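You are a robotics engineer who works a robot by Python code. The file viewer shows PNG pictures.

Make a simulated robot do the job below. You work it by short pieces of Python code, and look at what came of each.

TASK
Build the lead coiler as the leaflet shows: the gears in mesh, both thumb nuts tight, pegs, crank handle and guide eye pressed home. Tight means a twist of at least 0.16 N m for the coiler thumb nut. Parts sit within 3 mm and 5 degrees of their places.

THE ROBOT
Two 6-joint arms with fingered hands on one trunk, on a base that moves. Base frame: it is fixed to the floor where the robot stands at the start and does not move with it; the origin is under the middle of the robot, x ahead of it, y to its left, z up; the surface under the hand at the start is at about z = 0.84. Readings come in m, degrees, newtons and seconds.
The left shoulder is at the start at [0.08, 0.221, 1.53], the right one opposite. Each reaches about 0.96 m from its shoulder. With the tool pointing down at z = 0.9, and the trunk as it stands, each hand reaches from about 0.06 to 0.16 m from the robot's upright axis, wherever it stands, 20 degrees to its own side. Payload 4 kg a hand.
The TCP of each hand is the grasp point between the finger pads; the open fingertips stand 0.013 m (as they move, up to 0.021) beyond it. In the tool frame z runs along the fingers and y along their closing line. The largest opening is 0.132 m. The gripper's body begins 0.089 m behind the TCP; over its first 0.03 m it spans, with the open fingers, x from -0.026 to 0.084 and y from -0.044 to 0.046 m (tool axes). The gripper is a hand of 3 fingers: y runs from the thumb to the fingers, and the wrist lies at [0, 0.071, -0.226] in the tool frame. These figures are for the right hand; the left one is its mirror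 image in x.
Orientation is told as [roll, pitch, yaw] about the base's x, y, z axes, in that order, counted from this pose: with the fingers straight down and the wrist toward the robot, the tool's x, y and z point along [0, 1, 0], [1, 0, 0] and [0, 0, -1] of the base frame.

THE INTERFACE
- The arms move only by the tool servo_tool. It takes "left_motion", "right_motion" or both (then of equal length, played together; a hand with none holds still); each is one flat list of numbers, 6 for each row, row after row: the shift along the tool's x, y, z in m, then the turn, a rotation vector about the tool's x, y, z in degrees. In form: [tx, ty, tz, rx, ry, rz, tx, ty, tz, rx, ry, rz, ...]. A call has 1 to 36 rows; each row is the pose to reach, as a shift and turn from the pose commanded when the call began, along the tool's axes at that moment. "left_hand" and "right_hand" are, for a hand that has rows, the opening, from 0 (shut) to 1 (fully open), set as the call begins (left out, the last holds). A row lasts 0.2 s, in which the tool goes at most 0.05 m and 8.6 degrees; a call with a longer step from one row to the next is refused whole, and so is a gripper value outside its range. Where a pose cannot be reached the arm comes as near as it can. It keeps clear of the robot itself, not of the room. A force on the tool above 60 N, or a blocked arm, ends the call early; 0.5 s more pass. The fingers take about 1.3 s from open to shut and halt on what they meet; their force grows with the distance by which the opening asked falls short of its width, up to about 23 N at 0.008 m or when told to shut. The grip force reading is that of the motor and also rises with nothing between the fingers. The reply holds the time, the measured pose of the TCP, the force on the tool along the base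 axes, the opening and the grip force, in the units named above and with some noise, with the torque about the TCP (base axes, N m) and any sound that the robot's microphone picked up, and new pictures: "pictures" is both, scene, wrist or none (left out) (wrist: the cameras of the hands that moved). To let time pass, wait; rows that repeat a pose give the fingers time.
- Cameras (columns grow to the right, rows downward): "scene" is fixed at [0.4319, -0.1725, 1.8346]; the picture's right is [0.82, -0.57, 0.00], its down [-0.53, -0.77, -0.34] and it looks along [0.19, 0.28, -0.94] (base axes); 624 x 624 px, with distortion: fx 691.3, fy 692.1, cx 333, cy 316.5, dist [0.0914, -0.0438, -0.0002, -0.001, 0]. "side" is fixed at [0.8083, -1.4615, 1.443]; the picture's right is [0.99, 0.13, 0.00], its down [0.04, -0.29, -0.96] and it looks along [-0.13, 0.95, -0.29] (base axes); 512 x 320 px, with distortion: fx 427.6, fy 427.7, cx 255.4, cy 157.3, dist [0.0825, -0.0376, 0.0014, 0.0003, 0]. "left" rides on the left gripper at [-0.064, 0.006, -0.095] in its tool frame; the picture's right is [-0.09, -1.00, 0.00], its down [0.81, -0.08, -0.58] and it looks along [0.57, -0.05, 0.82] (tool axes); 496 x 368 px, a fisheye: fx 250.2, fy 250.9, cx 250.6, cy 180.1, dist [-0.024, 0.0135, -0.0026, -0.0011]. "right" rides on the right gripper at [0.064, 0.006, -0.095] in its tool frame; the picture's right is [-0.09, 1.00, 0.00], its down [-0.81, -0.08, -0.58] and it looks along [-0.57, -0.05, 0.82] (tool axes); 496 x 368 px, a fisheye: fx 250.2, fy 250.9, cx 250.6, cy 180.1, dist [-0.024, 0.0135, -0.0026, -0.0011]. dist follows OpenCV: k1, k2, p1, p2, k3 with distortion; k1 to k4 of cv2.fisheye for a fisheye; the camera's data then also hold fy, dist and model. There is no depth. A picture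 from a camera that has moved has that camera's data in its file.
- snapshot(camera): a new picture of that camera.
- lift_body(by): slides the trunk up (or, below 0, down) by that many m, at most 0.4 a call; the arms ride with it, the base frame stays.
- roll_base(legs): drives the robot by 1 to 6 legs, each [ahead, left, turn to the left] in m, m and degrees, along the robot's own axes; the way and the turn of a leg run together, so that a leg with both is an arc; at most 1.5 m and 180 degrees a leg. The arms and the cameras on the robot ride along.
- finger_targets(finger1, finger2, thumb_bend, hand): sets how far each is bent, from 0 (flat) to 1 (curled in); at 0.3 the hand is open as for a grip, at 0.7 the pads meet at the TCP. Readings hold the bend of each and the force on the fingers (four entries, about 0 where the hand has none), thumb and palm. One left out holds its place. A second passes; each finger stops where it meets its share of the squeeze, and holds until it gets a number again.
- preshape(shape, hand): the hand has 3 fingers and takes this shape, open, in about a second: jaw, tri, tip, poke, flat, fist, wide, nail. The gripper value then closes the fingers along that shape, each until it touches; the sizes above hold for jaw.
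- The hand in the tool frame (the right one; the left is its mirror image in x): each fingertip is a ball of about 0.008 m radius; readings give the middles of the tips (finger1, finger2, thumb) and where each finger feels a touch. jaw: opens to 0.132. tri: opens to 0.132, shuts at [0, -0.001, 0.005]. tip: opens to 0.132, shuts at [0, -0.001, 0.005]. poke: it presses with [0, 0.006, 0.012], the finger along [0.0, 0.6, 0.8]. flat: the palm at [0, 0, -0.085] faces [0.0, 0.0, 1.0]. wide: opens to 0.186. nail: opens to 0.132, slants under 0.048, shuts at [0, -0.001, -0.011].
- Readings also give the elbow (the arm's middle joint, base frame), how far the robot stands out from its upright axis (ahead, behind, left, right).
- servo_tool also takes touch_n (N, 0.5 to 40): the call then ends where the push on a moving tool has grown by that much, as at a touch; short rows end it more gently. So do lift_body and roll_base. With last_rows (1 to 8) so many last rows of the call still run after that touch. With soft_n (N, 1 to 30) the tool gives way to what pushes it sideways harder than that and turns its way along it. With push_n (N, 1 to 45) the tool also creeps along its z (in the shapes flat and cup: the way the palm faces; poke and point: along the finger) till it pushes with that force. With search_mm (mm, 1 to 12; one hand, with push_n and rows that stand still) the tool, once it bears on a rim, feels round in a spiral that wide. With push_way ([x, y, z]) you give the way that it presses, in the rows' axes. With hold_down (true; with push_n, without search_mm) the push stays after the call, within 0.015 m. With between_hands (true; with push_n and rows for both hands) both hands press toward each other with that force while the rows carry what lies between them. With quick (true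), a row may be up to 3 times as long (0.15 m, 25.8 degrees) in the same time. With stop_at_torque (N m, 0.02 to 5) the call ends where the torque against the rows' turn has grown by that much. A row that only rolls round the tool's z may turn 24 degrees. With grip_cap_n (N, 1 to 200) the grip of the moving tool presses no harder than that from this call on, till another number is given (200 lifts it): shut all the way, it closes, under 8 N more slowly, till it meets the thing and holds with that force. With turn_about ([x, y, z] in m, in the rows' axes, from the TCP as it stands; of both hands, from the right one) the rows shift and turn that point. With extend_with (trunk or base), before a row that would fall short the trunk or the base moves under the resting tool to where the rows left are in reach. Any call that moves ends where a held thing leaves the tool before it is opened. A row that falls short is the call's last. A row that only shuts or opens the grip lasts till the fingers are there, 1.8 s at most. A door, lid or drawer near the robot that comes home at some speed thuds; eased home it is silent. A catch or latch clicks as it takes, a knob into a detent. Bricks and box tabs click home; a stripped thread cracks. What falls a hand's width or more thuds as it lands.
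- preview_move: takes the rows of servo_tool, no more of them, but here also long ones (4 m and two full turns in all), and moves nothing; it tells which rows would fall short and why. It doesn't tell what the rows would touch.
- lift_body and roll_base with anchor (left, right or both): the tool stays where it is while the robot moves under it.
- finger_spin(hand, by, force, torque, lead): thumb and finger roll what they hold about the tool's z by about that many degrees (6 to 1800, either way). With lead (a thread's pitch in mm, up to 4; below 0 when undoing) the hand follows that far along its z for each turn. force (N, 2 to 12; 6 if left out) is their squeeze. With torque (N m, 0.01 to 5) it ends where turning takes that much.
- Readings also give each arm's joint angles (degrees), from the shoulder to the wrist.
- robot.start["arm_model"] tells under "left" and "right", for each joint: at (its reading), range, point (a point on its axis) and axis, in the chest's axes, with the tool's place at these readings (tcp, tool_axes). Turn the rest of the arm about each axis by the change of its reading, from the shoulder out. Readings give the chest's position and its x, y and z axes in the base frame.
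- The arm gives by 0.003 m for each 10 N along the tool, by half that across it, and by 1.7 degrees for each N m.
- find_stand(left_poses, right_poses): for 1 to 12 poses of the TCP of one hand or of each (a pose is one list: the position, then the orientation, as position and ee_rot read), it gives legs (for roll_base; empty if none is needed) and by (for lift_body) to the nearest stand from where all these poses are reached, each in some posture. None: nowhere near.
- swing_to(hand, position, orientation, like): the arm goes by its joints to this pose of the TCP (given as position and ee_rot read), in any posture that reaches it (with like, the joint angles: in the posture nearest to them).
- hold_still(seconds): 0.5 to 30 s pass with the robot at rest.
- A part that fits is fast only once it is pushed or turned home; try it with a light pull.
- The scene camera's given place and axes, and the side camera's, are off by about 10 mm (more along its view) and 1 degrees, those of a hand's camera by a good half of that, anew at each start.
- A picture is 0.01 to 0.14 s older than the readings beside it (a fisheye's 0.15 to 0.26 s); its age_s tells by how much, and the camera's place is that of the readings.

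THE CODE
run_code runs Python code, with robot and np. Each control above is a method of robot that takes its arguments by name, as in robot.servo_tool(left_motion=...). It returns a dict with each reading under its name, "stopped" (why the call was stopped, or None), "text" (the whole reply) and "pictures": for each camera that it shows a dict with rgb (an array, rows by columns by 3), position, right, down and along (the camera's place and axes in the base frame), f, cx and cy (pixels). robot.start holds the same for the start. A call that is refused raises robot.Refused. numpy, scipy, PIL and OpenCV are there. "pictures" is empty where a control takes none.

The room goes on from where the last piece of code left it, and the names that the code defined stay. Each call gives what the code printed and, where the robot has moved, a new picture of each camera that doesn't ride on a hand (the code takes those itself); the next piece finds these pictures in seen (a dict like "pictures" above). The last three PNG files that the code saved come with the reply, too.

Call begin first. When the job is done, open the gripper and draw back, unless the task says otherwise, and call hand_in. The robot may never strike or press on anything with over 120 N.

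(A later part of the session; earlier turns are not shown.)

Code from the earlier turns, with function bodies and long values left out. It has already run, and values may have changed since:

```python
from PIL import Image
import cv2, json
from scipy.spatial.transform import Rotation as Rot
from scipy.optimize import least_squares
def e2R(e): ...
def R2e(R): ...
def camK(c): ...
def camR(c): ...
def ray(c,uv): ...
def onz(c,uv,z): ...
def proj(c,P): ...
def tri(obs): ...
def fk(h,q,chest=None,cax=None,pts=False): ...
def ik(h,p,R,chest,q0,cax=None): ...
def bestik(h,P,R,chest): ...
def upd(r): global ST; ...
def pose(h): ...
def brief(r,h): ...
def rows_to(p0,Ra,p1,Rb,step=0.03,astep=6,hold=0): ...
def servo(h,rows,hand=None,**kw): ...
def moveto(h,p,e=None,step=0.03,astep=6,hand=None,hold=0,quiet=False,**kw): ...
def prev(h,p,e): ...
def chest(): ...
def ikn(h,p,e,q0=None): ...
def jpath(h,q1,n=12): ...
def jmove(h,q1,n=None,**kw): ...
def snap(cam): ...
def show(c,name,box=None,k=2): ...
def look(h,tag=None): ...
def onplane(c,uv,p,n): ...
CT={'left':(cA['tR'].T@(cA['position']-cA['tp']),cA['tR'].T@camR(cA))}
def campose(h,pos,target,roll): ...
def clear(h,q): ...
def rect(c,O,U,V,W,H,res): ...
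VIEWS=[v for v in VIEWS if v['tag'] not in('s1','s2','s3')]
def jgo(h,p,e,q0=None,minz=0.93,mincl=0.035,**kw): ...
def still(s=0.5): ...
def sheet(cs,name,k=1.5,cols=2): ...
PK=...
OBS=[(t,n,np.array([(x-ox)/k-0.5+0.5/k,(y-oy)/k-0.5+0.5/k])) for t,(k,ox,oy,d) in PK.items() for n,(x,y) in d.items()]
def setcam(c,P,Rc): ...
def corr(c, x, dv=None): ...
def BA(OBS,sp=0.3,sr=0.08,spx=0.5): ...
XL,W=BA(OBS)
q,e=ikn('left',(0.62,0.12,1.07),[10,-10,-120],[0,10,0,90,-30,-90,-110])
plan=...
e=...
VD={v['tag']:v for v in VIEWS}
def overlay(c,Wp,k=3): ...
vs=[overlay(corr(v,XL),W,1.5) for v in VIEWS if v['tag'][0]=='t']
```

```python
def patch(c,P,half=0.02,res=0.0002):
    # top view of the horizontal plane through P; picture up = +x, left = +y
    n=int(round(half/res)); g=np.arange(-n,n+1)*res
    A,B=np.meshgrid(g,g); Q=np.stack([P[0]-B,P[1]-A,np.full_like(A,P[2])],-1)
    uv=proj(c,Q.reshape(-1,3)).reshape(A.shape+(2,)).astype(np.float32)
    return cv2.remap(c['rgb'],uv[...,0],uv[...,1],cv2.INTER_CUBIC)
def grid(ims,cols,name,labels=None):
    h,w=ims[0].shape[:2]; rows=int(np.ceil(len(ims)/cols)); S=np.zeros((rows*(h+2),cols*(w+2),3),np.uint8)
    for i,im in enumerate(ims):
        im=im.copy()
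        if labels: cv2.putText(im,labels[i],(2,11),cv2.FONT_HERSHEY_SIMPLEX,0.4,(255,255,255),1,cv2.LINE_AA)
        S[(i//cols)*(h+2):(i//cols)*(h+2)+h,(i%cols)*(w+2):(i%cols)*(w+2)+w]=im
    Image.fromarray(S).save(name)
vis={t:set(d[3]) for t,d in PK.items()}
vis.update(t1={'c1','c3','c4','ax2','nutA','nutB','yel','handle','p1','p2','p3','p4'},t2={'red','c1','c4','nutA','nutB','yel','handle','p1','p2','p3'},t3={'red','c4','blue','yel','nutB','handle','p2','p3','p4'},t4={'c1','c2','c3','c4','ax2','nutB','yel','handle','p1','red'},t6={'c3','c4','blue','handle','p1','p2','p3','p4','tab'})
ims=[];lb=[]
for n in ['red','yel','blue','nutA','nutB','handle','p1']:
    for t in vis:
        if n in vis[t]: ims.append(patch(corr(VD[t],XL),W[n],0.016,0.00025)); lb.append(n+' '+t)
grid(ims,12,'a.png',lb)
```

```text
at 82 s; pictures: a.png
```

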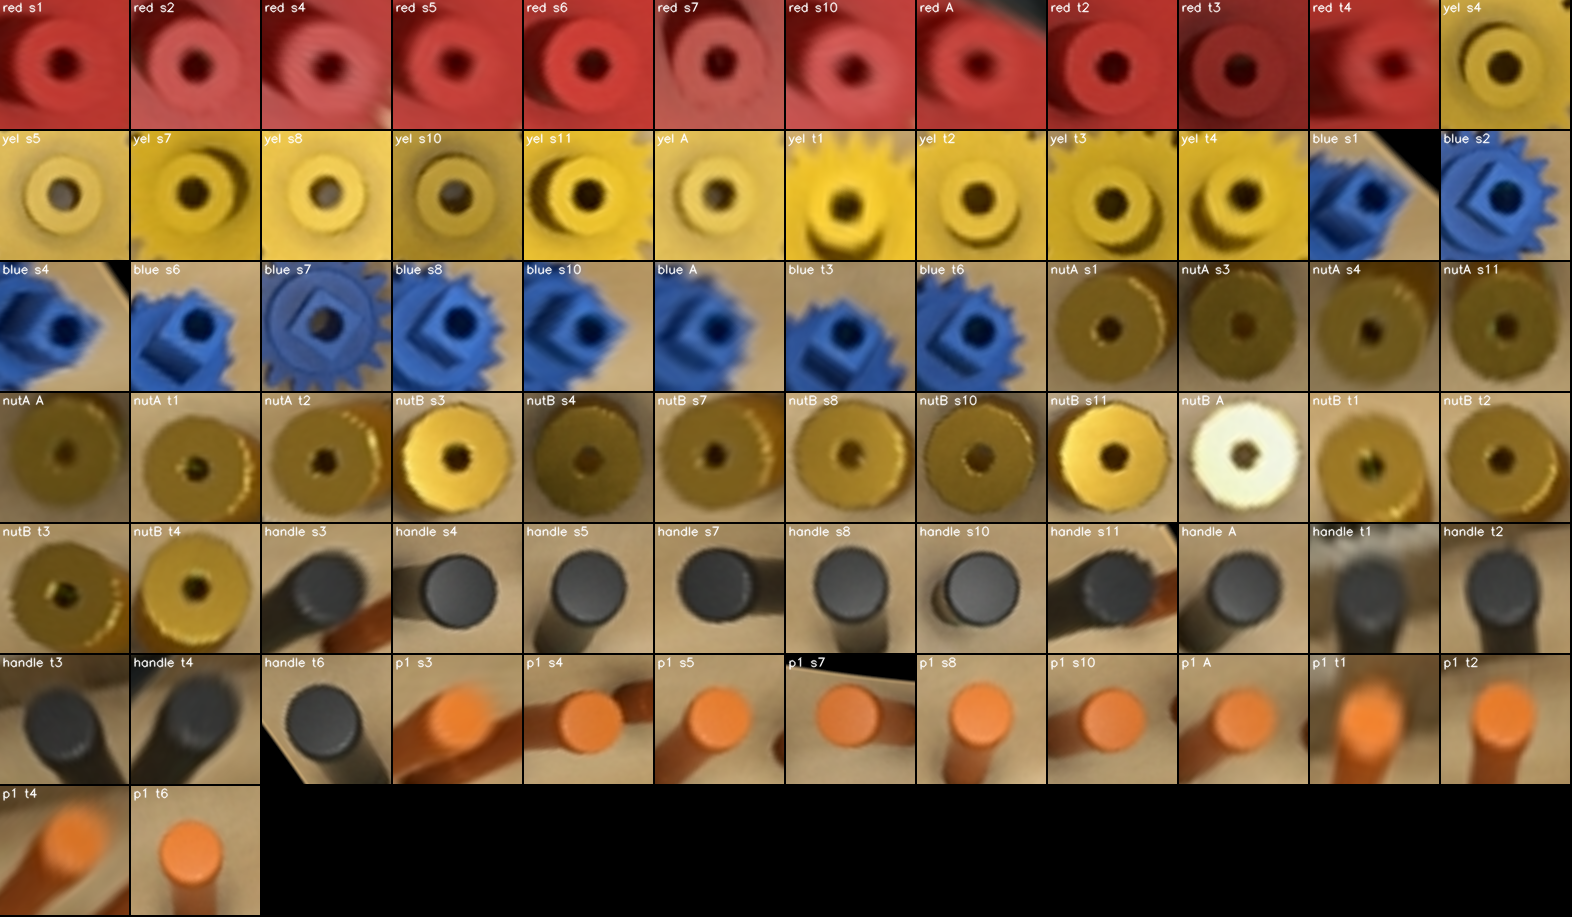

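```python
from scipy.ndimage import map_coordinates, gaussian_filter
from scipy.optimize import minimize
def samp(img,uv):
    return np.stack([map_coordinates(img[...,k].astype(float),[uv[...,1],uv[...,0]],order=1,mode='nearest') for k in range(3)],-1)
def circfit(c,P,r,sign=1,search=0.004,arc=None,freer=True,dr=0.0005,w=(1,1,1)):
    res=0.0001; half=r+search+0.003
    im=patch(c,P,half,res).astype(float); n=im.shape[0]//2
    im=gaussian_filter(im,(2,2,0))
    th=np.linspace(0,2*np.pi,72,endpoint=False)
    if arc is not None:
        d=np.array(P[:2])-np.array(c['position'][:2]); a0=np.arctan2(d[1],d[0])
        th=a0+np.linspace(-1,1,60)*np.radians(arc)
    cs,sn=np.cos(th),np.sin(th); g=im@np.array(w)/3
    def sc(dx,dy,rr):
        def at(I,R_): return map_coordinates(I,[n-(dx+R_*cs)/res,n-(dy+R_*sn)/res],order=1,mode='nearest')
        if sign: return np.mean(sign*(at(g,rr+dr)-at(g,rr-dr)))
        return np.mean(np.sqrt(np.sqrt(sum((at(im[...,k],rr+dr)-at(im[...,k],rr-dr))**2 for k in range(3)))))
    G=np.arange(-search,search+1e-9,0.0005)
    b=max(((sc(x,y,r),x,y) for x in G for y in G))
    x0=np.array([b[1],b[2],r])*1e3
    s=minimize(lambda x:-sc(x[0]*1e-3,x[1]*1e-3,x[2]*1e-3 if freer else r),x0,method='Nelder-Mead',options=dict(xatol=0.01,fatol=1e-3,initial_simplex=x0+np.r_[np.zeros((1,3)),np.eye(3)*0.3]))
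    return np.array([P[0]+s.x[0]*1e-3,P[1]+s.x[1]*1e-3,P[2]]),(s.x[2] if freer else r*1e3),-s.fun
OB2=[];ims=[];lb=[]
spec=dict(red=(0.0042,1,None),yel=(0.0042,1,None),blue=(0.0042,1,None),nutA=(0.0032,1,None),nutB=(0.0032,1,None),handle=(0.009,0,110),p1=(0.0075,0,110),p2=(0.0075,0,110),p3=(0.0075,0,110),p4=(0.0075,0,110))
for n,(r_,sg,arc) in spec.items():
    rs=[]
    for t in vis:
        if n in vis[t]:
            c=corr(VD[t],XL); d=W[n]-c['position']
            if np.hypot(d[0],d[1])>1.1*abs(d[2]): continue
            Q,rr,sc=circfit(c,W[n],r_,sg,arc=arc); rs.append(rr)
            OB2.append((t,n,proj(c,Q)))
    print(n,np.round(rs,2))
OB2+=[o for o in OBS if o[1] in('c1','c2','c3','c4','ax2','tab')]
PK2={'t1':(1.5,0,0,dict(ax2=(360,142))),'t4':(1.5,744,552,dict(ax2=(986,835)))}
OB2+=[(t,n,np.array([(x-ox)/k-0.5+0.5/k,(y-oy)/k-0.5+0.5/k])) for t,(k,ox,oy,d) in PK2.items() for n,(x,y) in d.items()]
XL,W=BA(OB2,spx=0.35)
```

```text
red [3.94 3.99 4.08 3.4  4.09 4.15]
yel [4.24 4.24 4.1  4.16 4.26 4.11 4.09 4.15 4.13 4.02]
blue [4.19 4.36 4.1  3.92 3.73 4.14 4.13]
nutA [3.06 3.26 2.99 2.73 3.01 3.05]
nutB [3.52 3.51 3.26 3.51 3.53 3.4  3.23 3.07 3.21]
handle [9.46 9.37 9.44 9.44 9.47 9.44 9.69 9.44]
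p1 [7.58 8.24 7.61 8.29 7.55 7.51 7.66 8.23]
p2 [7.58 7.78 8.31 7.47 7.63 8.01]
p3 [8.09 8.19 7.04 7.11 8.16]
p4 [8.2  8.15 8.29]
mount [-0.8272  2.0774  4.2798  0.4182 -0.0227 -0.2483] sd [0.2802 0.5679 0.7109 0.0831 0.0678 0.0691]
A rms px 0.29 [-0.05  0.13  0.53 -0.02  0.12  0.08]
s1 rms px 0.22 [ 0.14 -0.22 -0.52 -0.04 -0.07  0.03]
s10 rms px 0.20 [ 0.13 -0.19 -0.16 -0.01 -0.02  0.04]
s11 rms px 0.16 [-0.07  0.02 -0.08  0.01 -0.03 -0.03]
s2 rms px 0.14 [ 0.09  0.07  0.03 -0.   -0.01 -0.  ]
s3 rms px 0.28 [-0.12  0.05  0.13  0.05  0.04  0.04]
s4 rms px 0.18 [ 0.26 -0.29 -0.14 -0.03 -0.06  0.  ]
s5 rms px 0.26 [-0.14  0.22  0.43  0.01  0.04 -0.12]
s6 rms px 0.21 [ 0.22  0.46  0.02  0.1  -0.05 -0.05]
s7 rms px 0.17 [-0.6  -0.1  -0.11 -0.05  0.1  -0.01]
s8 rms px 0.17 [-0.4   0.05 -0.22  0.02  0.05  0.02]
t1 rms px 0.30 [ 0.3  -0.29  0.26 -0.02 -0.09 -0.05]
t2 rms px 0.21 [-0.22 -0.09 -0.3  -0.05  0.07  0.  ]
t3 rms px 0.10 [ 0.23  0.02  0.22  0.01 -0.08  0.01]
t4 rms px 0.14 [-0.09  0.27 -0.16  0.09  0.04  0.02]
t6 rms px 0.17 [ 0.14 -0.06  0.13 -0.04 -0.05  0.03]
ax2 [0.5511 0.1114 0.881 ] [0.28 0.29 0.94]
blue [ 0.7664 -0.0546  0.8764] [0.31 0.35 1.  ]
c1 [0.58   0.2371 0.8644] [0.48 0.39 1.09]
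c2 [0.4755 0.2153 0.8652] [0.59 0.38 1.01]
c3 [ 0.5249 -0.0275  0.865 ] [0.61 0.56 1.15]
c4 [ 0.6295 -0.0069  0.8638] [0.29 0.39 1.04]
handle [0.7856 0.1114 0.8893] [0.25 0.23 0.9 ]
nutA [0.5673 0.2946 0.8643] [0.39 0.36 0.96]
nutB [0.7099 0.1937 0.8641] [0.24 0.24 0.9 ]
p1 [0.7951 0.0625 0.888 ] [0.26 0.24 0.9 ]
p2 [0.8035 0.0215 0.8882] [0.34 0.37 0.97]
p3 [ 0.8117 -0.0196  0.8884] [0.44 0.46 1.12]
p4 [ 0.8208 -0.0613  0.8866] [0.84 1.03 1.72]
red [ 0.6257 -0.0939  0.8708] [0.34 0.48 1.02]
tab [ 0.5379 -0.0064  0.8718] [0.91 0.82 1.62]
yel [0.7241 0.1277 0.8666] [0.21 0.21 0.9 ]
at 82 s; pictures: none, as the robot has not moved
```

```python
def CC(c): return corr(c,XL if c['h']=='left' else XR)
def vpatch(c,P,z0,z1,half=0.012,res=0.00015,ticks=True):
    d=np.array(P[:2])-np.array(c['position'][:2]); d/=np.linalg.norm(d); rt=np.array([d[1],-d[0],0])
    n=int(round(half/res)); g=np.arange(-n,n+1)*res; zs=np.arange(z1,z0,-res)
    A,Z=np.meshgrid(g,zs); Q=np.array([P[0],P[1],0])+A[...,None]*rt+Z[...,None]*np.array([0,0,1.])
    uv=proj(c,Q.reshape(-1,3)).reshape(A.shape+(2,)).astype(np.float32)
    im=cv2.remap(c['rgb'],uv[...,0],uv[...,1],cv2.INTER_CUBIC)
    if ticks:
        for zz in range(int(np.ceil(z0*200)),int(z1*200)+1):
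            y=int(round((z1-zz/200)/res)); cv2.line(im,(0,y),(10 if zz%2==0 else 5,y),(0,255,255),1)
            if zz%2==0: cv2.putText(im,'%d'%(zz*5),(11,y+4),cv2.FONT_HERSHEY_SIMPLEX,0.33,(0,255,255),1)
        im[::8,n]=(0,255,255)
    return im
ua=(W['c4']-W['c1']+W['c3']-W['c2']); ua[2]=0; ua/=np.linalg.norm(ua); print('plate dir',ua,np.degrees(np.arctan2(ua[1],ua[0])))
A1=tri([(CC(VD['s1']),np.array([526,511])/3-1/3),(CC(VD['s3']),np.array([662,728])/3-1/3),(CC(VD['s2']),np.array([80,492])/3-1/3),(CC(VD['t1']),np.array([493,96])/1.5-1/6)]); print(A1)
A3=tri([(CC(VD['s1']),np.array([924,607])/3-1/3),(CC(VD['s3']),np.array([882,862])/3-1/3),(CC(VD['t1']),np.array([268,202])/1.5-1/6),(CC(VD['s6']),np.array([225,724-552])/1.5-1/6)]); print(A3)
W['ax1']=A1[0]; W['ax3']=A3[0]
ims=[];lb=[]
for n,ts in dict(ax1=['s1','s3','s4','s6','s11','t1','t4'],ax2=['s1','s3','s4','s6','s11','t1','t4'],ax3=['s1','s3','s4','s6','s10','t1','t4']).items():
    for t in ts: ims.append(vpatch(CC(VD[t]),W[n],0.855,0.915,half=0.014)); lb.append(n+' '+t)
grid(ims,7,'a.png',lb)
ims=[];lb=[]
for n,ts in dict(red=['s1','s2','s6','t2'],yel=['s3','s11','t1','t3'],blue=['s1','s6','t3','s4'],nutB=['s7','t1'],nutA=['s1','t2'],handle=['s11','t2'],p2=['t2','s4']).items():
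    for t in ts: ims.append(vpatch(CC(VD[t]),W[n],0.84,0.897,half=0.03,res=0.0002)); lb.append(n+' '+t)
grid(ims,5,'b.png',lb)
```

```text
plate dir [ 0.1989 -0.98    0.    ] -78.52674964658198
(array([0.5374, 0.1752, 0.8987]), [array([ 0.7, -0.1]), array([-0.2, -0.1]), array([-0.2,  0.1]), array([ 0.2, -0.1])])
(array([0.5597, 0.0666, 0.9052]), [array([ 0.7, -0.9]), array([-0.7,  0.6]), array([-0.4, -0.1]), array([ 0.1, -0.9])])
at 82 s; pictures: a.png, b.png
```

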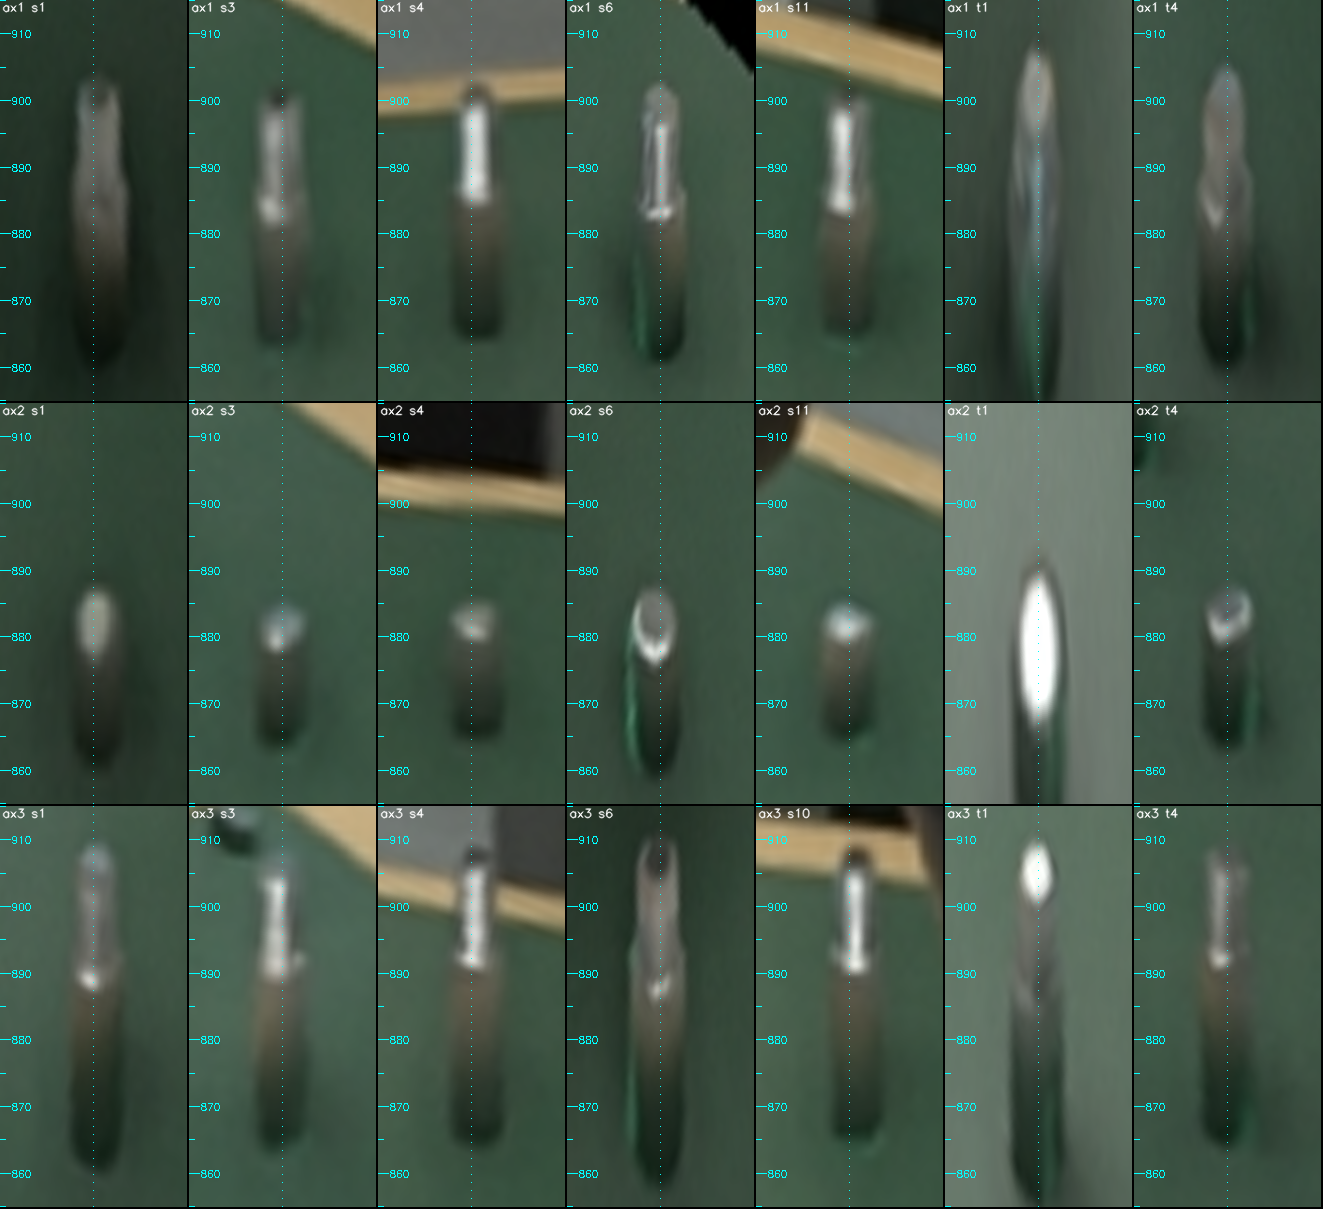

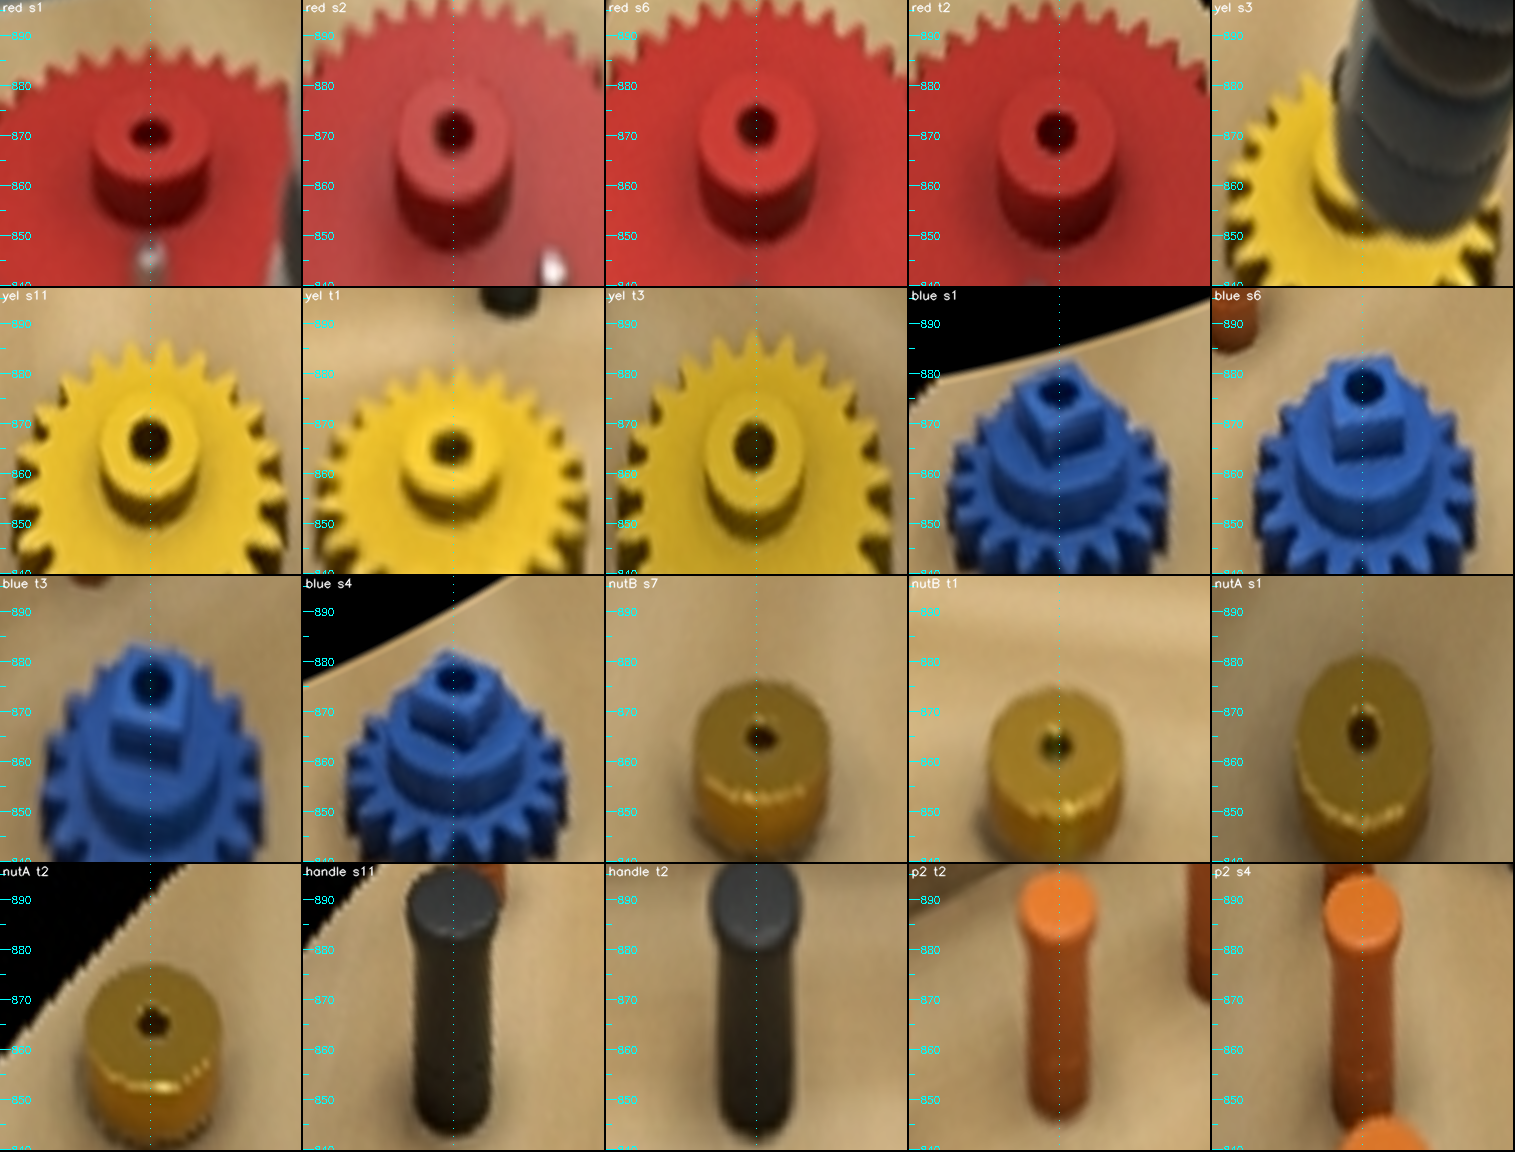

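```python
jgo('left',(0.66,-0.02,1.0),[0,0,-150])
ims=[];lb=[]
for sh in ['tri','tip','nail','jaw']:
    r=upd(robot.preshape(shape=sh,hand='left')); print(sh,'open',r['left_width'],r['left_fingertips'])
    for o in (0.7,0.4,0.25,0.1):
        r=servo('left',[0.]*12,hand=o); print('  ',o,r['left_width'],r['left_fingertips'],r['left_bend'])
        if o==0.25: still(); ims.append(snap('left')['rgb'])
sheet(ims,'a.png')
```

```text
left t=82.9 p [ 0.6632 -0.0203  0.999 ] e [0.1, -0.1, -150.1] F [0.0, 0.4, 0.4] T [-0.03, -0.03, 0.02] w 0.1317 g 0.1 stop: None
[-24.8, 13.1, 0.0, 92.1, -32.0, -80.8, -126.9]
tri open 0.1317 [[-0.0118, 0.0742, 0.0056], [0.0112, 0.0738, 0.0047], [0.0004, -0.0754, 0.0039]]
   0.7 0.0932 [[-0.0121, 0.053, 0.0059], [0.0119, 0.0529, 0.0064], [-0.0007, -0.0544, 0.0046]] [0.42, 0.42, 0.42]
   0.4 0.0517 [[-0.0118, 0.0344, 0.0047], [0.0117, 0.0339, 0.005], [0.0006, -0.035, 0.003]] [0.54, 0.54, 0.54]
   0.25 0.0339 [[-0.0128, 0.0249, 0.005], [0.0114, 0.0254, 0.0039], [-0.0005, -0.0253, 0.0045]] [0.6, 0.6, 0.6]
   0.1 0.0126 [[-0.0116, 0.0139, 0.0052], [0.012, 0.0135, 0.0045], [0.0001, -0.0157, 0.0039]] [0.66, 0.66, 0.66]
tip open 0.131 [[-0.0119, 0.0716, 0.0061], [0.0118, 0.0719, 0.0056], [0.0005, -0.0735, 0.0039]]
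   0.7 0.0932 [[-0.0113, 0.0532, 0.0048], [0.012, 0.0535, 0.005], [-0.0001, -0.0556, 0.005]] [0.42, 0.42, 0.41]
   0.4 0.052 [[-0.0118, 0.0348, 0.005], [0.0118, 0.0342, 0.0053], [0.0002, -0.0342, 0.0038]] [0.54, 0.54, 0.54]
   0.25 0.0325 [[-0.012, 0.0237, 0.0056], [0.0126, 0.024, 0.0048], [0.0001, -0.0256, 0.0038]] [0.61, 0.61, 0.6]
   0.1 0.0116 [[-0.0127, 0.0149, 0.0069], [0.0122, 0.0156, 0.0062], [0.0004, -0.0159, 0.0045]] [0.66, 0.66, 0.67]
nail open 0.1316 [[-0.012, 0.073, 0.0064], [0.0125, 0.0731, 0.0054], [-0.0001, -0.0735, 0.0055]]
   0.7 0.0931 [[-0.012, 0.0539, 0.0066], [0.0119, 0.0538, 0.0057], [-0.0002, -0.0549, 0.0039]] [0.42, 0.42, 0.42]
   0.4 0.0538 [[-0.0117, 0.0324, -0.0069], [0.0118, 0.0327, -0.0056], [0.0002, -0.0329, -0.0086]] [0.57, 0.57, 0.48]
   0.25 0.0336 [[-0.0123, 0.0239, -0.0111], [0.0116, 0.024, -0.0111], [0.0006, -0.0249, -0.012]] [0.65, 0.65, 0.48]
   0.1 0.0135 [[-0.0122, 0.0152, -0.0106], [0.0117, 0.0153, -0.0114], [0.0002, -0.0156, -0.0116]] [0.71, 0.71, 0.52]
jaw open 0.1313 [[-0.0123, 0.0725, 0.0056], [0.0126, 0.0723, 0.0054], [0.0001, -0.0725, 0.0051]]
   0.7 0.0908 [[-0.0121, 0.054, 0.0051], [0.0121, 0.0539, 0.0045], [0.0002, -0.0555, 0.0041]] [0.42, 0.42, 0.42]
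   0.4 0.052 [[-0.0127, 0.034, 0.0044], [0.0125, 0.0335, 0.0048], [0.0004, -0.0355, 0.0041]] [0.54, 0.54, 0.54]
   0.25 0.0329 [[-0.0118, 0.0249, 0.0052], [0.0112, 0.0252, 0.0055], [0.0001, -0.0254, 0.0045]] [0.6, 0.6, 0.61]
   0.1 0.0146 [[-0.0129, 0.0144, 0.0052], [0.0116, 0.0138, 0.0047], [0.0005, -0.0157, 0.0044]] [0.66, 0.66, 0.66]
at 113 s; pictures: scene, side, a.png
```

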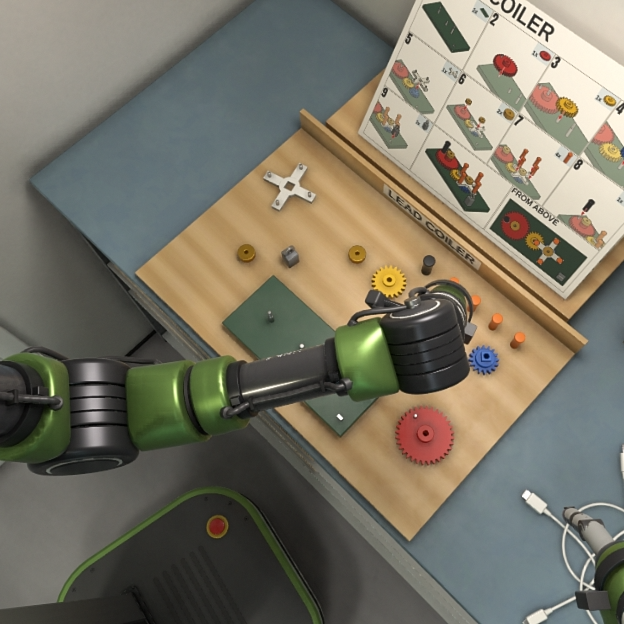

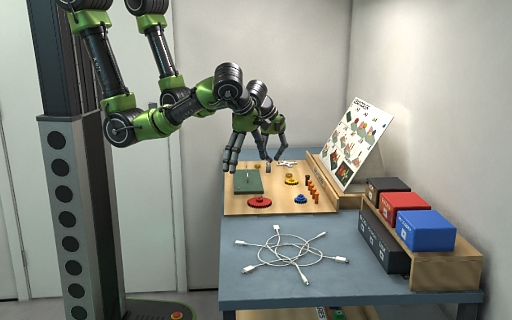

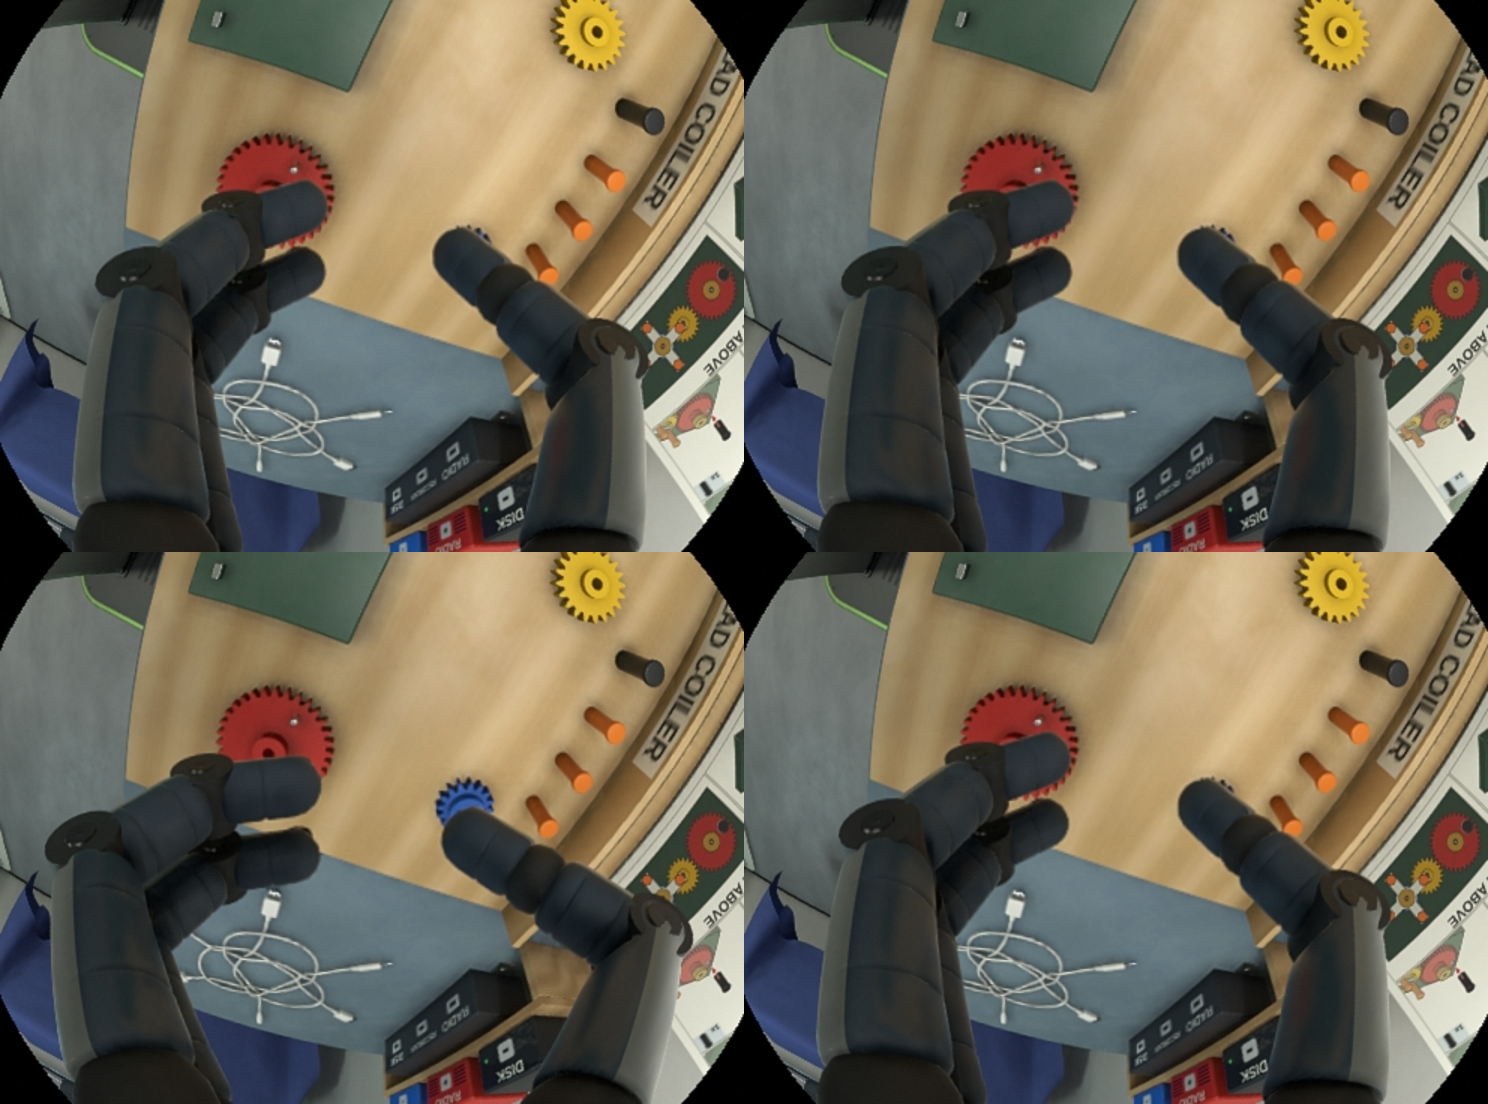

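```python
def exact(h,p,e,tol=0.0004,n=3,**kw):
    r=moveto(h,p,e,quiet=True,**kw)
    Rb=e if np.ndim(e)==2 else e2R(e)
    for i in range(n):
        p0,Ra=pose(h)
        if r['stopped'] or (np.linalg.norm(p0-p)<tol and Rot.from_matrix(Ra.T@Rb).magnitude()<np.radians(0.3)): break
        r=moveto(h,p,e,quiet=True)
    brief(r,h); return r
exact('left',(0.69,0.03,0.885),[0,0,-150],hand=0.4)
def down(h,d,touch,step=0.001,**kw):
    p0,Ra=pose(h); n=int(min(36,max(1,np.ceil(abs(d)/step))))
    rows=np.concatenate([np.r_[Ra.T@np.array([0,0,-d*(i+1)/n]),0,0,0] for i in range(n)])
    r=servo(h,[float(x) for x in rows],touch_n=touch,**kw); brief(r,h); return r
r=down('left',0.025,2.5); print(r['text'])
r=still(1); brief(r,'left'); print(r['left_finger forces'],r['left_fingertips'])
c=look('left','touch'); show(c,'l.png')
```

```text
left t=116.7 p [0.6905 0.0284 0.8859] e [0.3, -0.3, -150.3] F [0.7, 0.2, 0.7] T [-0.02, 0.01, -0.02] w 0.0534 g 0.1 stop: None
left t=121.6 p [0.6919 0.0294 0.8646] e [0.3, -0.3, -150.3] F [0.4, -0.1, 1.0] T [0.01, -0.02, -0.01] w 0.0529 g 0.0 stop: stopped in row 22 (left hand): the force on the tool changed by as much as was asked; the commanded pose now lies on the row's line, as far along as the tool got
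clock: 121.6
left_position: [0.6919, 0.0294, 0.8646]
left_ee_rot: [0.3, -0.3, -150.3]
left_force: [0.4, -0.1, 1.0]
left_wrist_torque: [0.01, -0.02, -0.01]
left_width: 0.0529
left_finger_force: 0.0
left_shape: jaw
left_bend: [0.54, 0.54, 0.54]
left_finger forces: [0.0, 0.1, 0.1, 0.1, 0.3, 0.0]
left_fingertips: [[-0.012, 0.0341, 0.0046], [0.0124, 0.0346, 0.0054], [-0.0004, -0.0347, 0.0042]]
left_touch: [-, -, [-0.0034, -0.0394, 0.0135]]
left_joint angles: [-17.8, 15.5, 0.0, 66.6, -33.9, -57.7, -119.9]
left_elbow: [0.3116, 0.0976, 1.1807]
right_position: [0.6223, -0.3324, 1.0799]
right_ee_rot: [0.0, 0.0, -119.9]
right_force: [0.0, 0.0, 0.0]
right_wrist_torque: [0.03, 0.01, 0.01]
right_width: 0.132
right_finger_force: 0.0
right_shape: jaw
right_bend: [0.3, 0.3, 0.3]
right_finger forces: [0.1, 0.0, 0.0, 0.0, 0.1, 0.0]
right_fingertips: [[0.0119, 0.0736, 0.005], [-0.0118, 0.0739, 0.0048], [0.0001, -0.0745, 0.003]]
right_joint angles: [12.7, 9.5, 0.0, 111.0, 39.0, -102.9, 122.2]
right_elbow: [0.2757, -0.3199, 1.1645]
left joints allow a turn about the tool's z of: [30.0, -90.0]
trunk travel left (down, up): [-0.782, 0.058]
robot x, y, heading: [0.1029, -0.0799, -0.2]
stands out: [0.659, 0.29, 0.31, 0.369]
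chest position: [0.104, -0.0802, 1.5289]
chest axes: [[1.0, -0.0012, -0.0026], [0.0012, 1.0, 0.0005], [0.0026, -0.0005, 1.0]]
stopped in row 22 (left hand): the force on the tool changed by as much as was asked; the commanded pose now lies on the row's line, as far along as the tool got
left t=122.6 p [0.6916 0.0286 0.8666] e [0.3, -0.3, -150.3] F [-0.5, 0.6, 1.0] T [0.03, 0.01, 0.02] w 0.0533 g 0.1 stop: None
[0.4, 0.0, 0.0, 0.0, 0.4, 0.0] [[-0.012, 0.0341, 0.0046], [0.0124, 0.0346, 0.0054], [0.0003, -0.0359, 0.0036]]
at 123 s; pictures: scene, side, l.png
```

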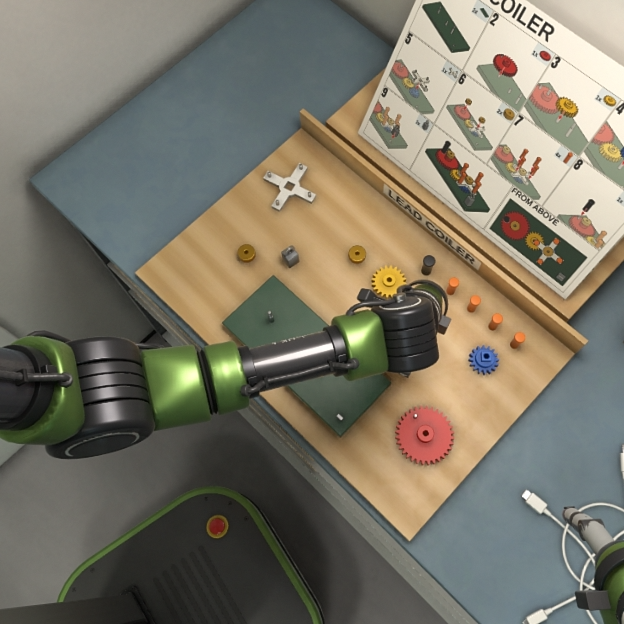

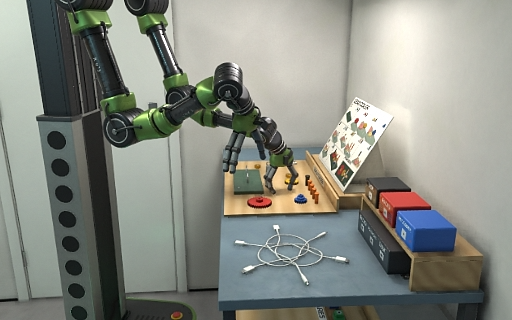

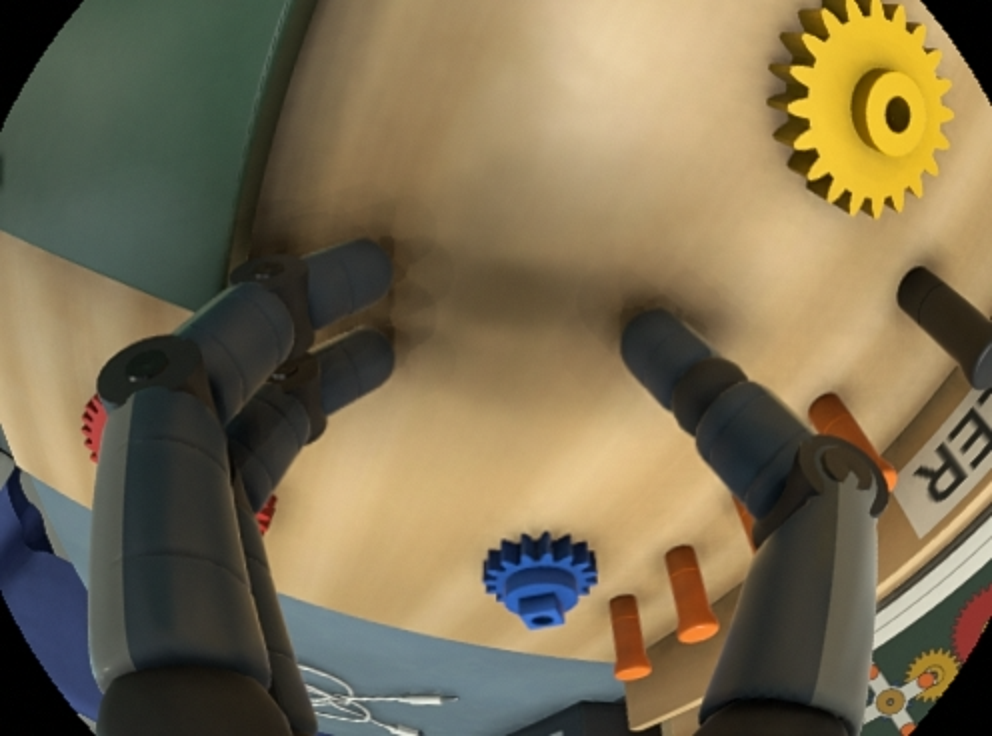

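```python
moveto('left',pose('left')[0]+[0,0,0.05])
P=[];E=[];C=[];F=[]
for i in range(10):
    r=still(0.5); P.append(r['left_position']);E.append(r['left_ee_rot']);F.append(r['left_force']); C.append(snap('left')['position'])
print(np.c_[P,E,C,F]); print(np.std(P,0),np.std(E,0),np.std(C,0))
```

```text
left t=123.6 p [0.6911 0.028  0.9164] e [0.3, -0.3, -150.3] F [-0.5, -0.5, 1.2] T [0.05, 0.02, 0.0] w 0.0533 g 0.0 stop: None
[[   0.6913    0.0281    0.9168    0.3      -0.3    -150.3       0.6528    0.0809    1.0103   -0.4      -0.5      -0.4   ]
 [   0.6914    0.0281    0.9167    0.3      -0.3    -150.3       0.6529    0.0808    1.0102   -0.4      -0.5      -0.5   ]
 [   0.6914    0.0281    0.9167    0.3      -0.3    -150.3       0.6529    0.0809    1.0102   -0.2      -0.2       0.2   ]
 [   0.6914    0.0281    0.9167    0.3      -0.3    -150.3       0.6528    0.0809    1.0102   -0.6       0.6       0.    ]
 [   0.6914    0.0281    0.9167    0.3      -0.3    -150.3       0.6529    0.0808    1.0102   -0.3       0.6      -0.5   ]
 [   0.6914    0.0281    0.9167    0.3      -0.3    -150.3       0.6529    0.0808    1.0102   -0.2       0.3       0.1   ]
 [   0.6914    0.0281    0.9167    0.3      -0.3    -150.3       0.6529    0.0809    1.0102   -0.4       1.1      -0.7   ]
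 [   0.6914    0.0281    0.9167    0.3      -0.3    -150.3       0.6528    0.0809    1.0102    0.4       0.6      -0.1   ]
 [   0.6914    0.0281    0.9167    0.3      -0.3    -150.3       0.6529    0.0809    1.0102   -0.3      -0.7       0.2   ]
 [   0.6914    0.0281    0.9167    0.3      -0.3    -150.3       0.6529    0.0809    1.0102    0.4      -0.7       0.5   ]]
[0. 0. 0.] [0. 0. 0.] [0. 0. 0.]
at 129 s; pictures: scene, side
```

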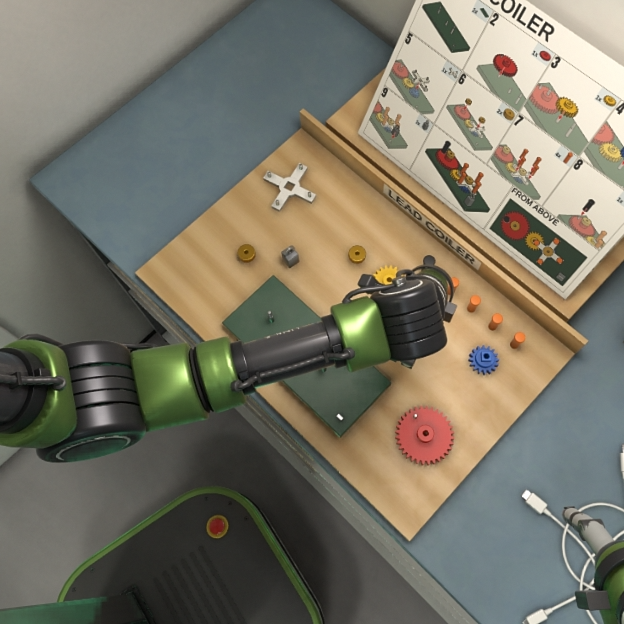

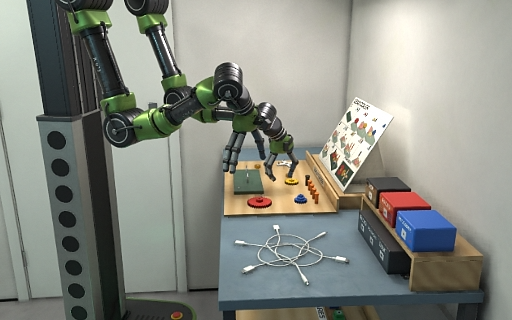

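```python
for v in VIEWS:
    if v['h']=='left':
        t=v['tR'].T@(v['position']-v['tp']); Rr=v['tR'].T@camR(v)
        print(v['tag'],(t*1000).round(2),np.degrees(Rot.from_matrix(CT['left'][1].T@Rr).as_rotvec()).round(2))
p0,Ra=pose('left')
for d in [0.0002,0.0002,0.0002,0.0002,0.0002,-0.001,0.002,-0.002]:
    r=servo('left',[d,0,0,0,0,0]*3); c=snap('left'); p,R=pose('left')
    print(d,(Ra.T@(p-p0)*1000).round(2),r['left_ee_rot'],(Ra.T@(c['position']-p0)*1000).round(2))
```

```text
A [-62.58   5.53 -93.81] [0. 0. 0.]
leaf [-62.63   5.94 -94.42] [-0.17 -0.02 -0.12]
leaf2 [-62.68   5.29 -95.92] [ 0.02  0.01 -0.2 ]
leaf3 [-62.85   6.41 -93.58] [ 0.11 -0.08 -0.23]
s1 [-62.12   5.45 -94.08] [ 0.03 -0.19 -0.23]
s2 [-62.95   5.9  -93.59] [-0.1  -0.07 -0.23]
s3 [-61.98   6.64 -93.39] [ 0.08  0.13 -0.25]
s4 [-62.1    7.4  -94.26] [-0.13  0.04 -0.22]
s5 [-62.64   6.47 -93.08] [-0.06  0.09 -0.07]
s6 [-62.63   5.59 -94.88] [ 0.04  0.12 -0.21]
s7 [-65.08   6.19 -95.22] [-0.04  0.13 -0.34]
s8 [-63.43   4.9  -95.21] [-0.12 -0.03 -0.16]
s10 [-63.26   7.58 -94.08] [ 0.04 -0.02 -0.16]
s11 [-62.57   5.33 -93.2 ] [ 0.01  0.02 -0.23]
t1 [-64.96   6.33 -93.07] [-0.09  0.04 -0.31]
t2 [-63.2    5.59 -93.67] [-0.06 -0.09 -0.25]
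t3 [-63.97   7.62 -93.62] [ 0.03  0.04 -0.3 ]
t4 [-63.23   6.63 -95.01] [-0.11  0.02 -0.26]
t6 [-63.07   6.57 -93.93] [ 0.1  -0.05 -0.09]
touch [-63.71   7.27 -93.5 ] [ 0.18  0.14 -0.27]
0.0002 [0. 0. 0.] [0.3, -0.3, -150.3] [-64.5    7.86 -93.8 ]
0.0002 [0. 0. 0.] [0.3, -0.3, -150.3] [-64.5    7.86 -93.8 ]
0.0002 [0. 0. 0.] [0.3, -0.3, -150.3] [-64.5    7.86 -93.8 ]
0.0002 [-1.23  0.34  0.1 ] [0.3, -0.3, -150.3] [-62.88   5.44 -94.3 ]
0.0002 [-1.23  0.34  0.1 ] [0.3, -0.3, -150.3] [-62.88   5.44 -94.3 ]
-0.001 [-1.07 -0.16  1.39] [0.3, -0.3, -150.3] [-64.29   7.29 -93.5 ]
0.002 [ 1.1  -0.52  0.4 ] [0.3, -0.3, -150.4] [-61.32   7.14 -93.69]
-0.002 [-1.28  0.42  0.9 ] [0.3, -0.3, -150.3] [-64.29   6.48 -93.71]
at 134 s; pictures: scene, side
```

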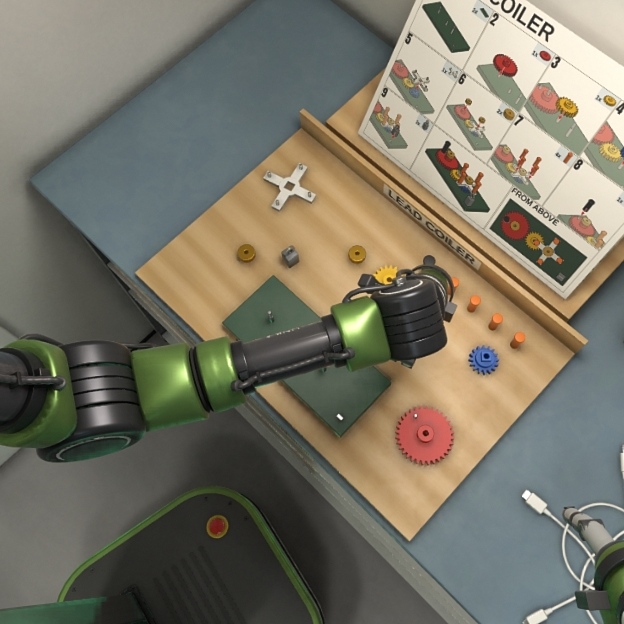

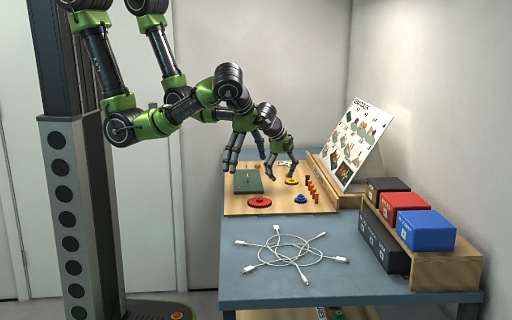

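```python
LV=[v for v in VIEWS if v['h']=='left']
tm=np.mean([v['tR'].T@(v['position']-v['tp']) for v in LV],0); Rm=Rot.from_matrix([v['tR'].T@camR(v) for v in LV]).mean().as_matrix()
CT['left']=(tm,Rm); print(tm,Rm)
def fuse(c):
    t,Rm=CT[c['h']]
    if c.get('fused'): return c
    Rc=Rot.from_matrix([camR(c),c['tR']@Rm]).mean().as_matrix()
    d=setcam(c,(np.array(c['position'])+c['tp']+c['tR']@t)/2,Rc); d['fused']=True; return d
def look(h,tag=None,wait=True):
    if wait: still(0.5)
    c=dict(snap(h)); c['tp'],c['tR']=pose(h); c['h']=h; c['tag']=tag; c=fuse(c); VIEWS.append(c); VD[tag]=c; return c
for v in LV: VD[v['tag']]=fuse(v)
moveto('left',(0.66,0.05,0.96),[0,0,-150],hand=1.0)
for i,(p,e) in enumerate([((0.56,0.03,0.935),[0,0,-150]),((0.56,0.09,0.935),[0,0,-120]),((0.545,0.15,0.935),[0,0,-150]),((0.56,0.17,0.935),[0,0,-110])]):
    jgo('left',p,e,minz=0.915); look('left','u%d'%(i+1))
sheet([VD['u%d'%i] for i in (1,2,3,4)],'a.png')
```

```text
[-0.0631  0.0062 -0.0941] [[-0.0926  0.8146  0.5725]
 [-0.9957 -0.0758 -0.0531]
 [ 0.0001 -0.575   0.8182]]
left t=135.8 p [0.659  0.0501 0.96  ] e [0.1, 0.0, -149.7] F [0.1, -0.5, -0.8] T [0.01, -0.04, 0.02] w 0.131 g 0.1 stop: None
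left t=137.4 p [0.5646 0.0285 0.9357] e [0.0, -0.2, -150.2] F [0.6, -0.9, 0.3] T [-0.01, 0.02, 0.0] w 0.131 g 0.1 stop: None
[-24.4, -4.5, 0.0, 102.2, -32.7, -74.4, -123.3]
left t=139.8 p [0.5644 0.09   0.9326] e [-0.1, -0.2, -119.8] F [-0.1, -0.3, 0.5] T [0.0, 0.0, -0.01] w 0.131 g 0.1 stop: None
[-17.8, -2.8, 0.0, 100.2, -38.9, -88.1, -103.9]
Traceback (most recent call last):
  File "code27", line 16, in <module>
    jgo('left',p,e,minz=0.915); look('left','u%d'%(i+1))
    ~~~^^^^^^^^^^^^^^^^^^^^^^^
  File "code15", line 7, in jgo
    raise Exception('NOT MOVED %s %s %s'%(q,err,cl))
Exception: NOT MOVED [  -4.7293  -11.395     0.      108.6607  -23.8763  -64.8389 -141.3007] 1.2169955978465865e-11 (np.float64(0.22162363341260174), np.float64(0.9143987264982143))
at 140 s; pictures: scene, side
```

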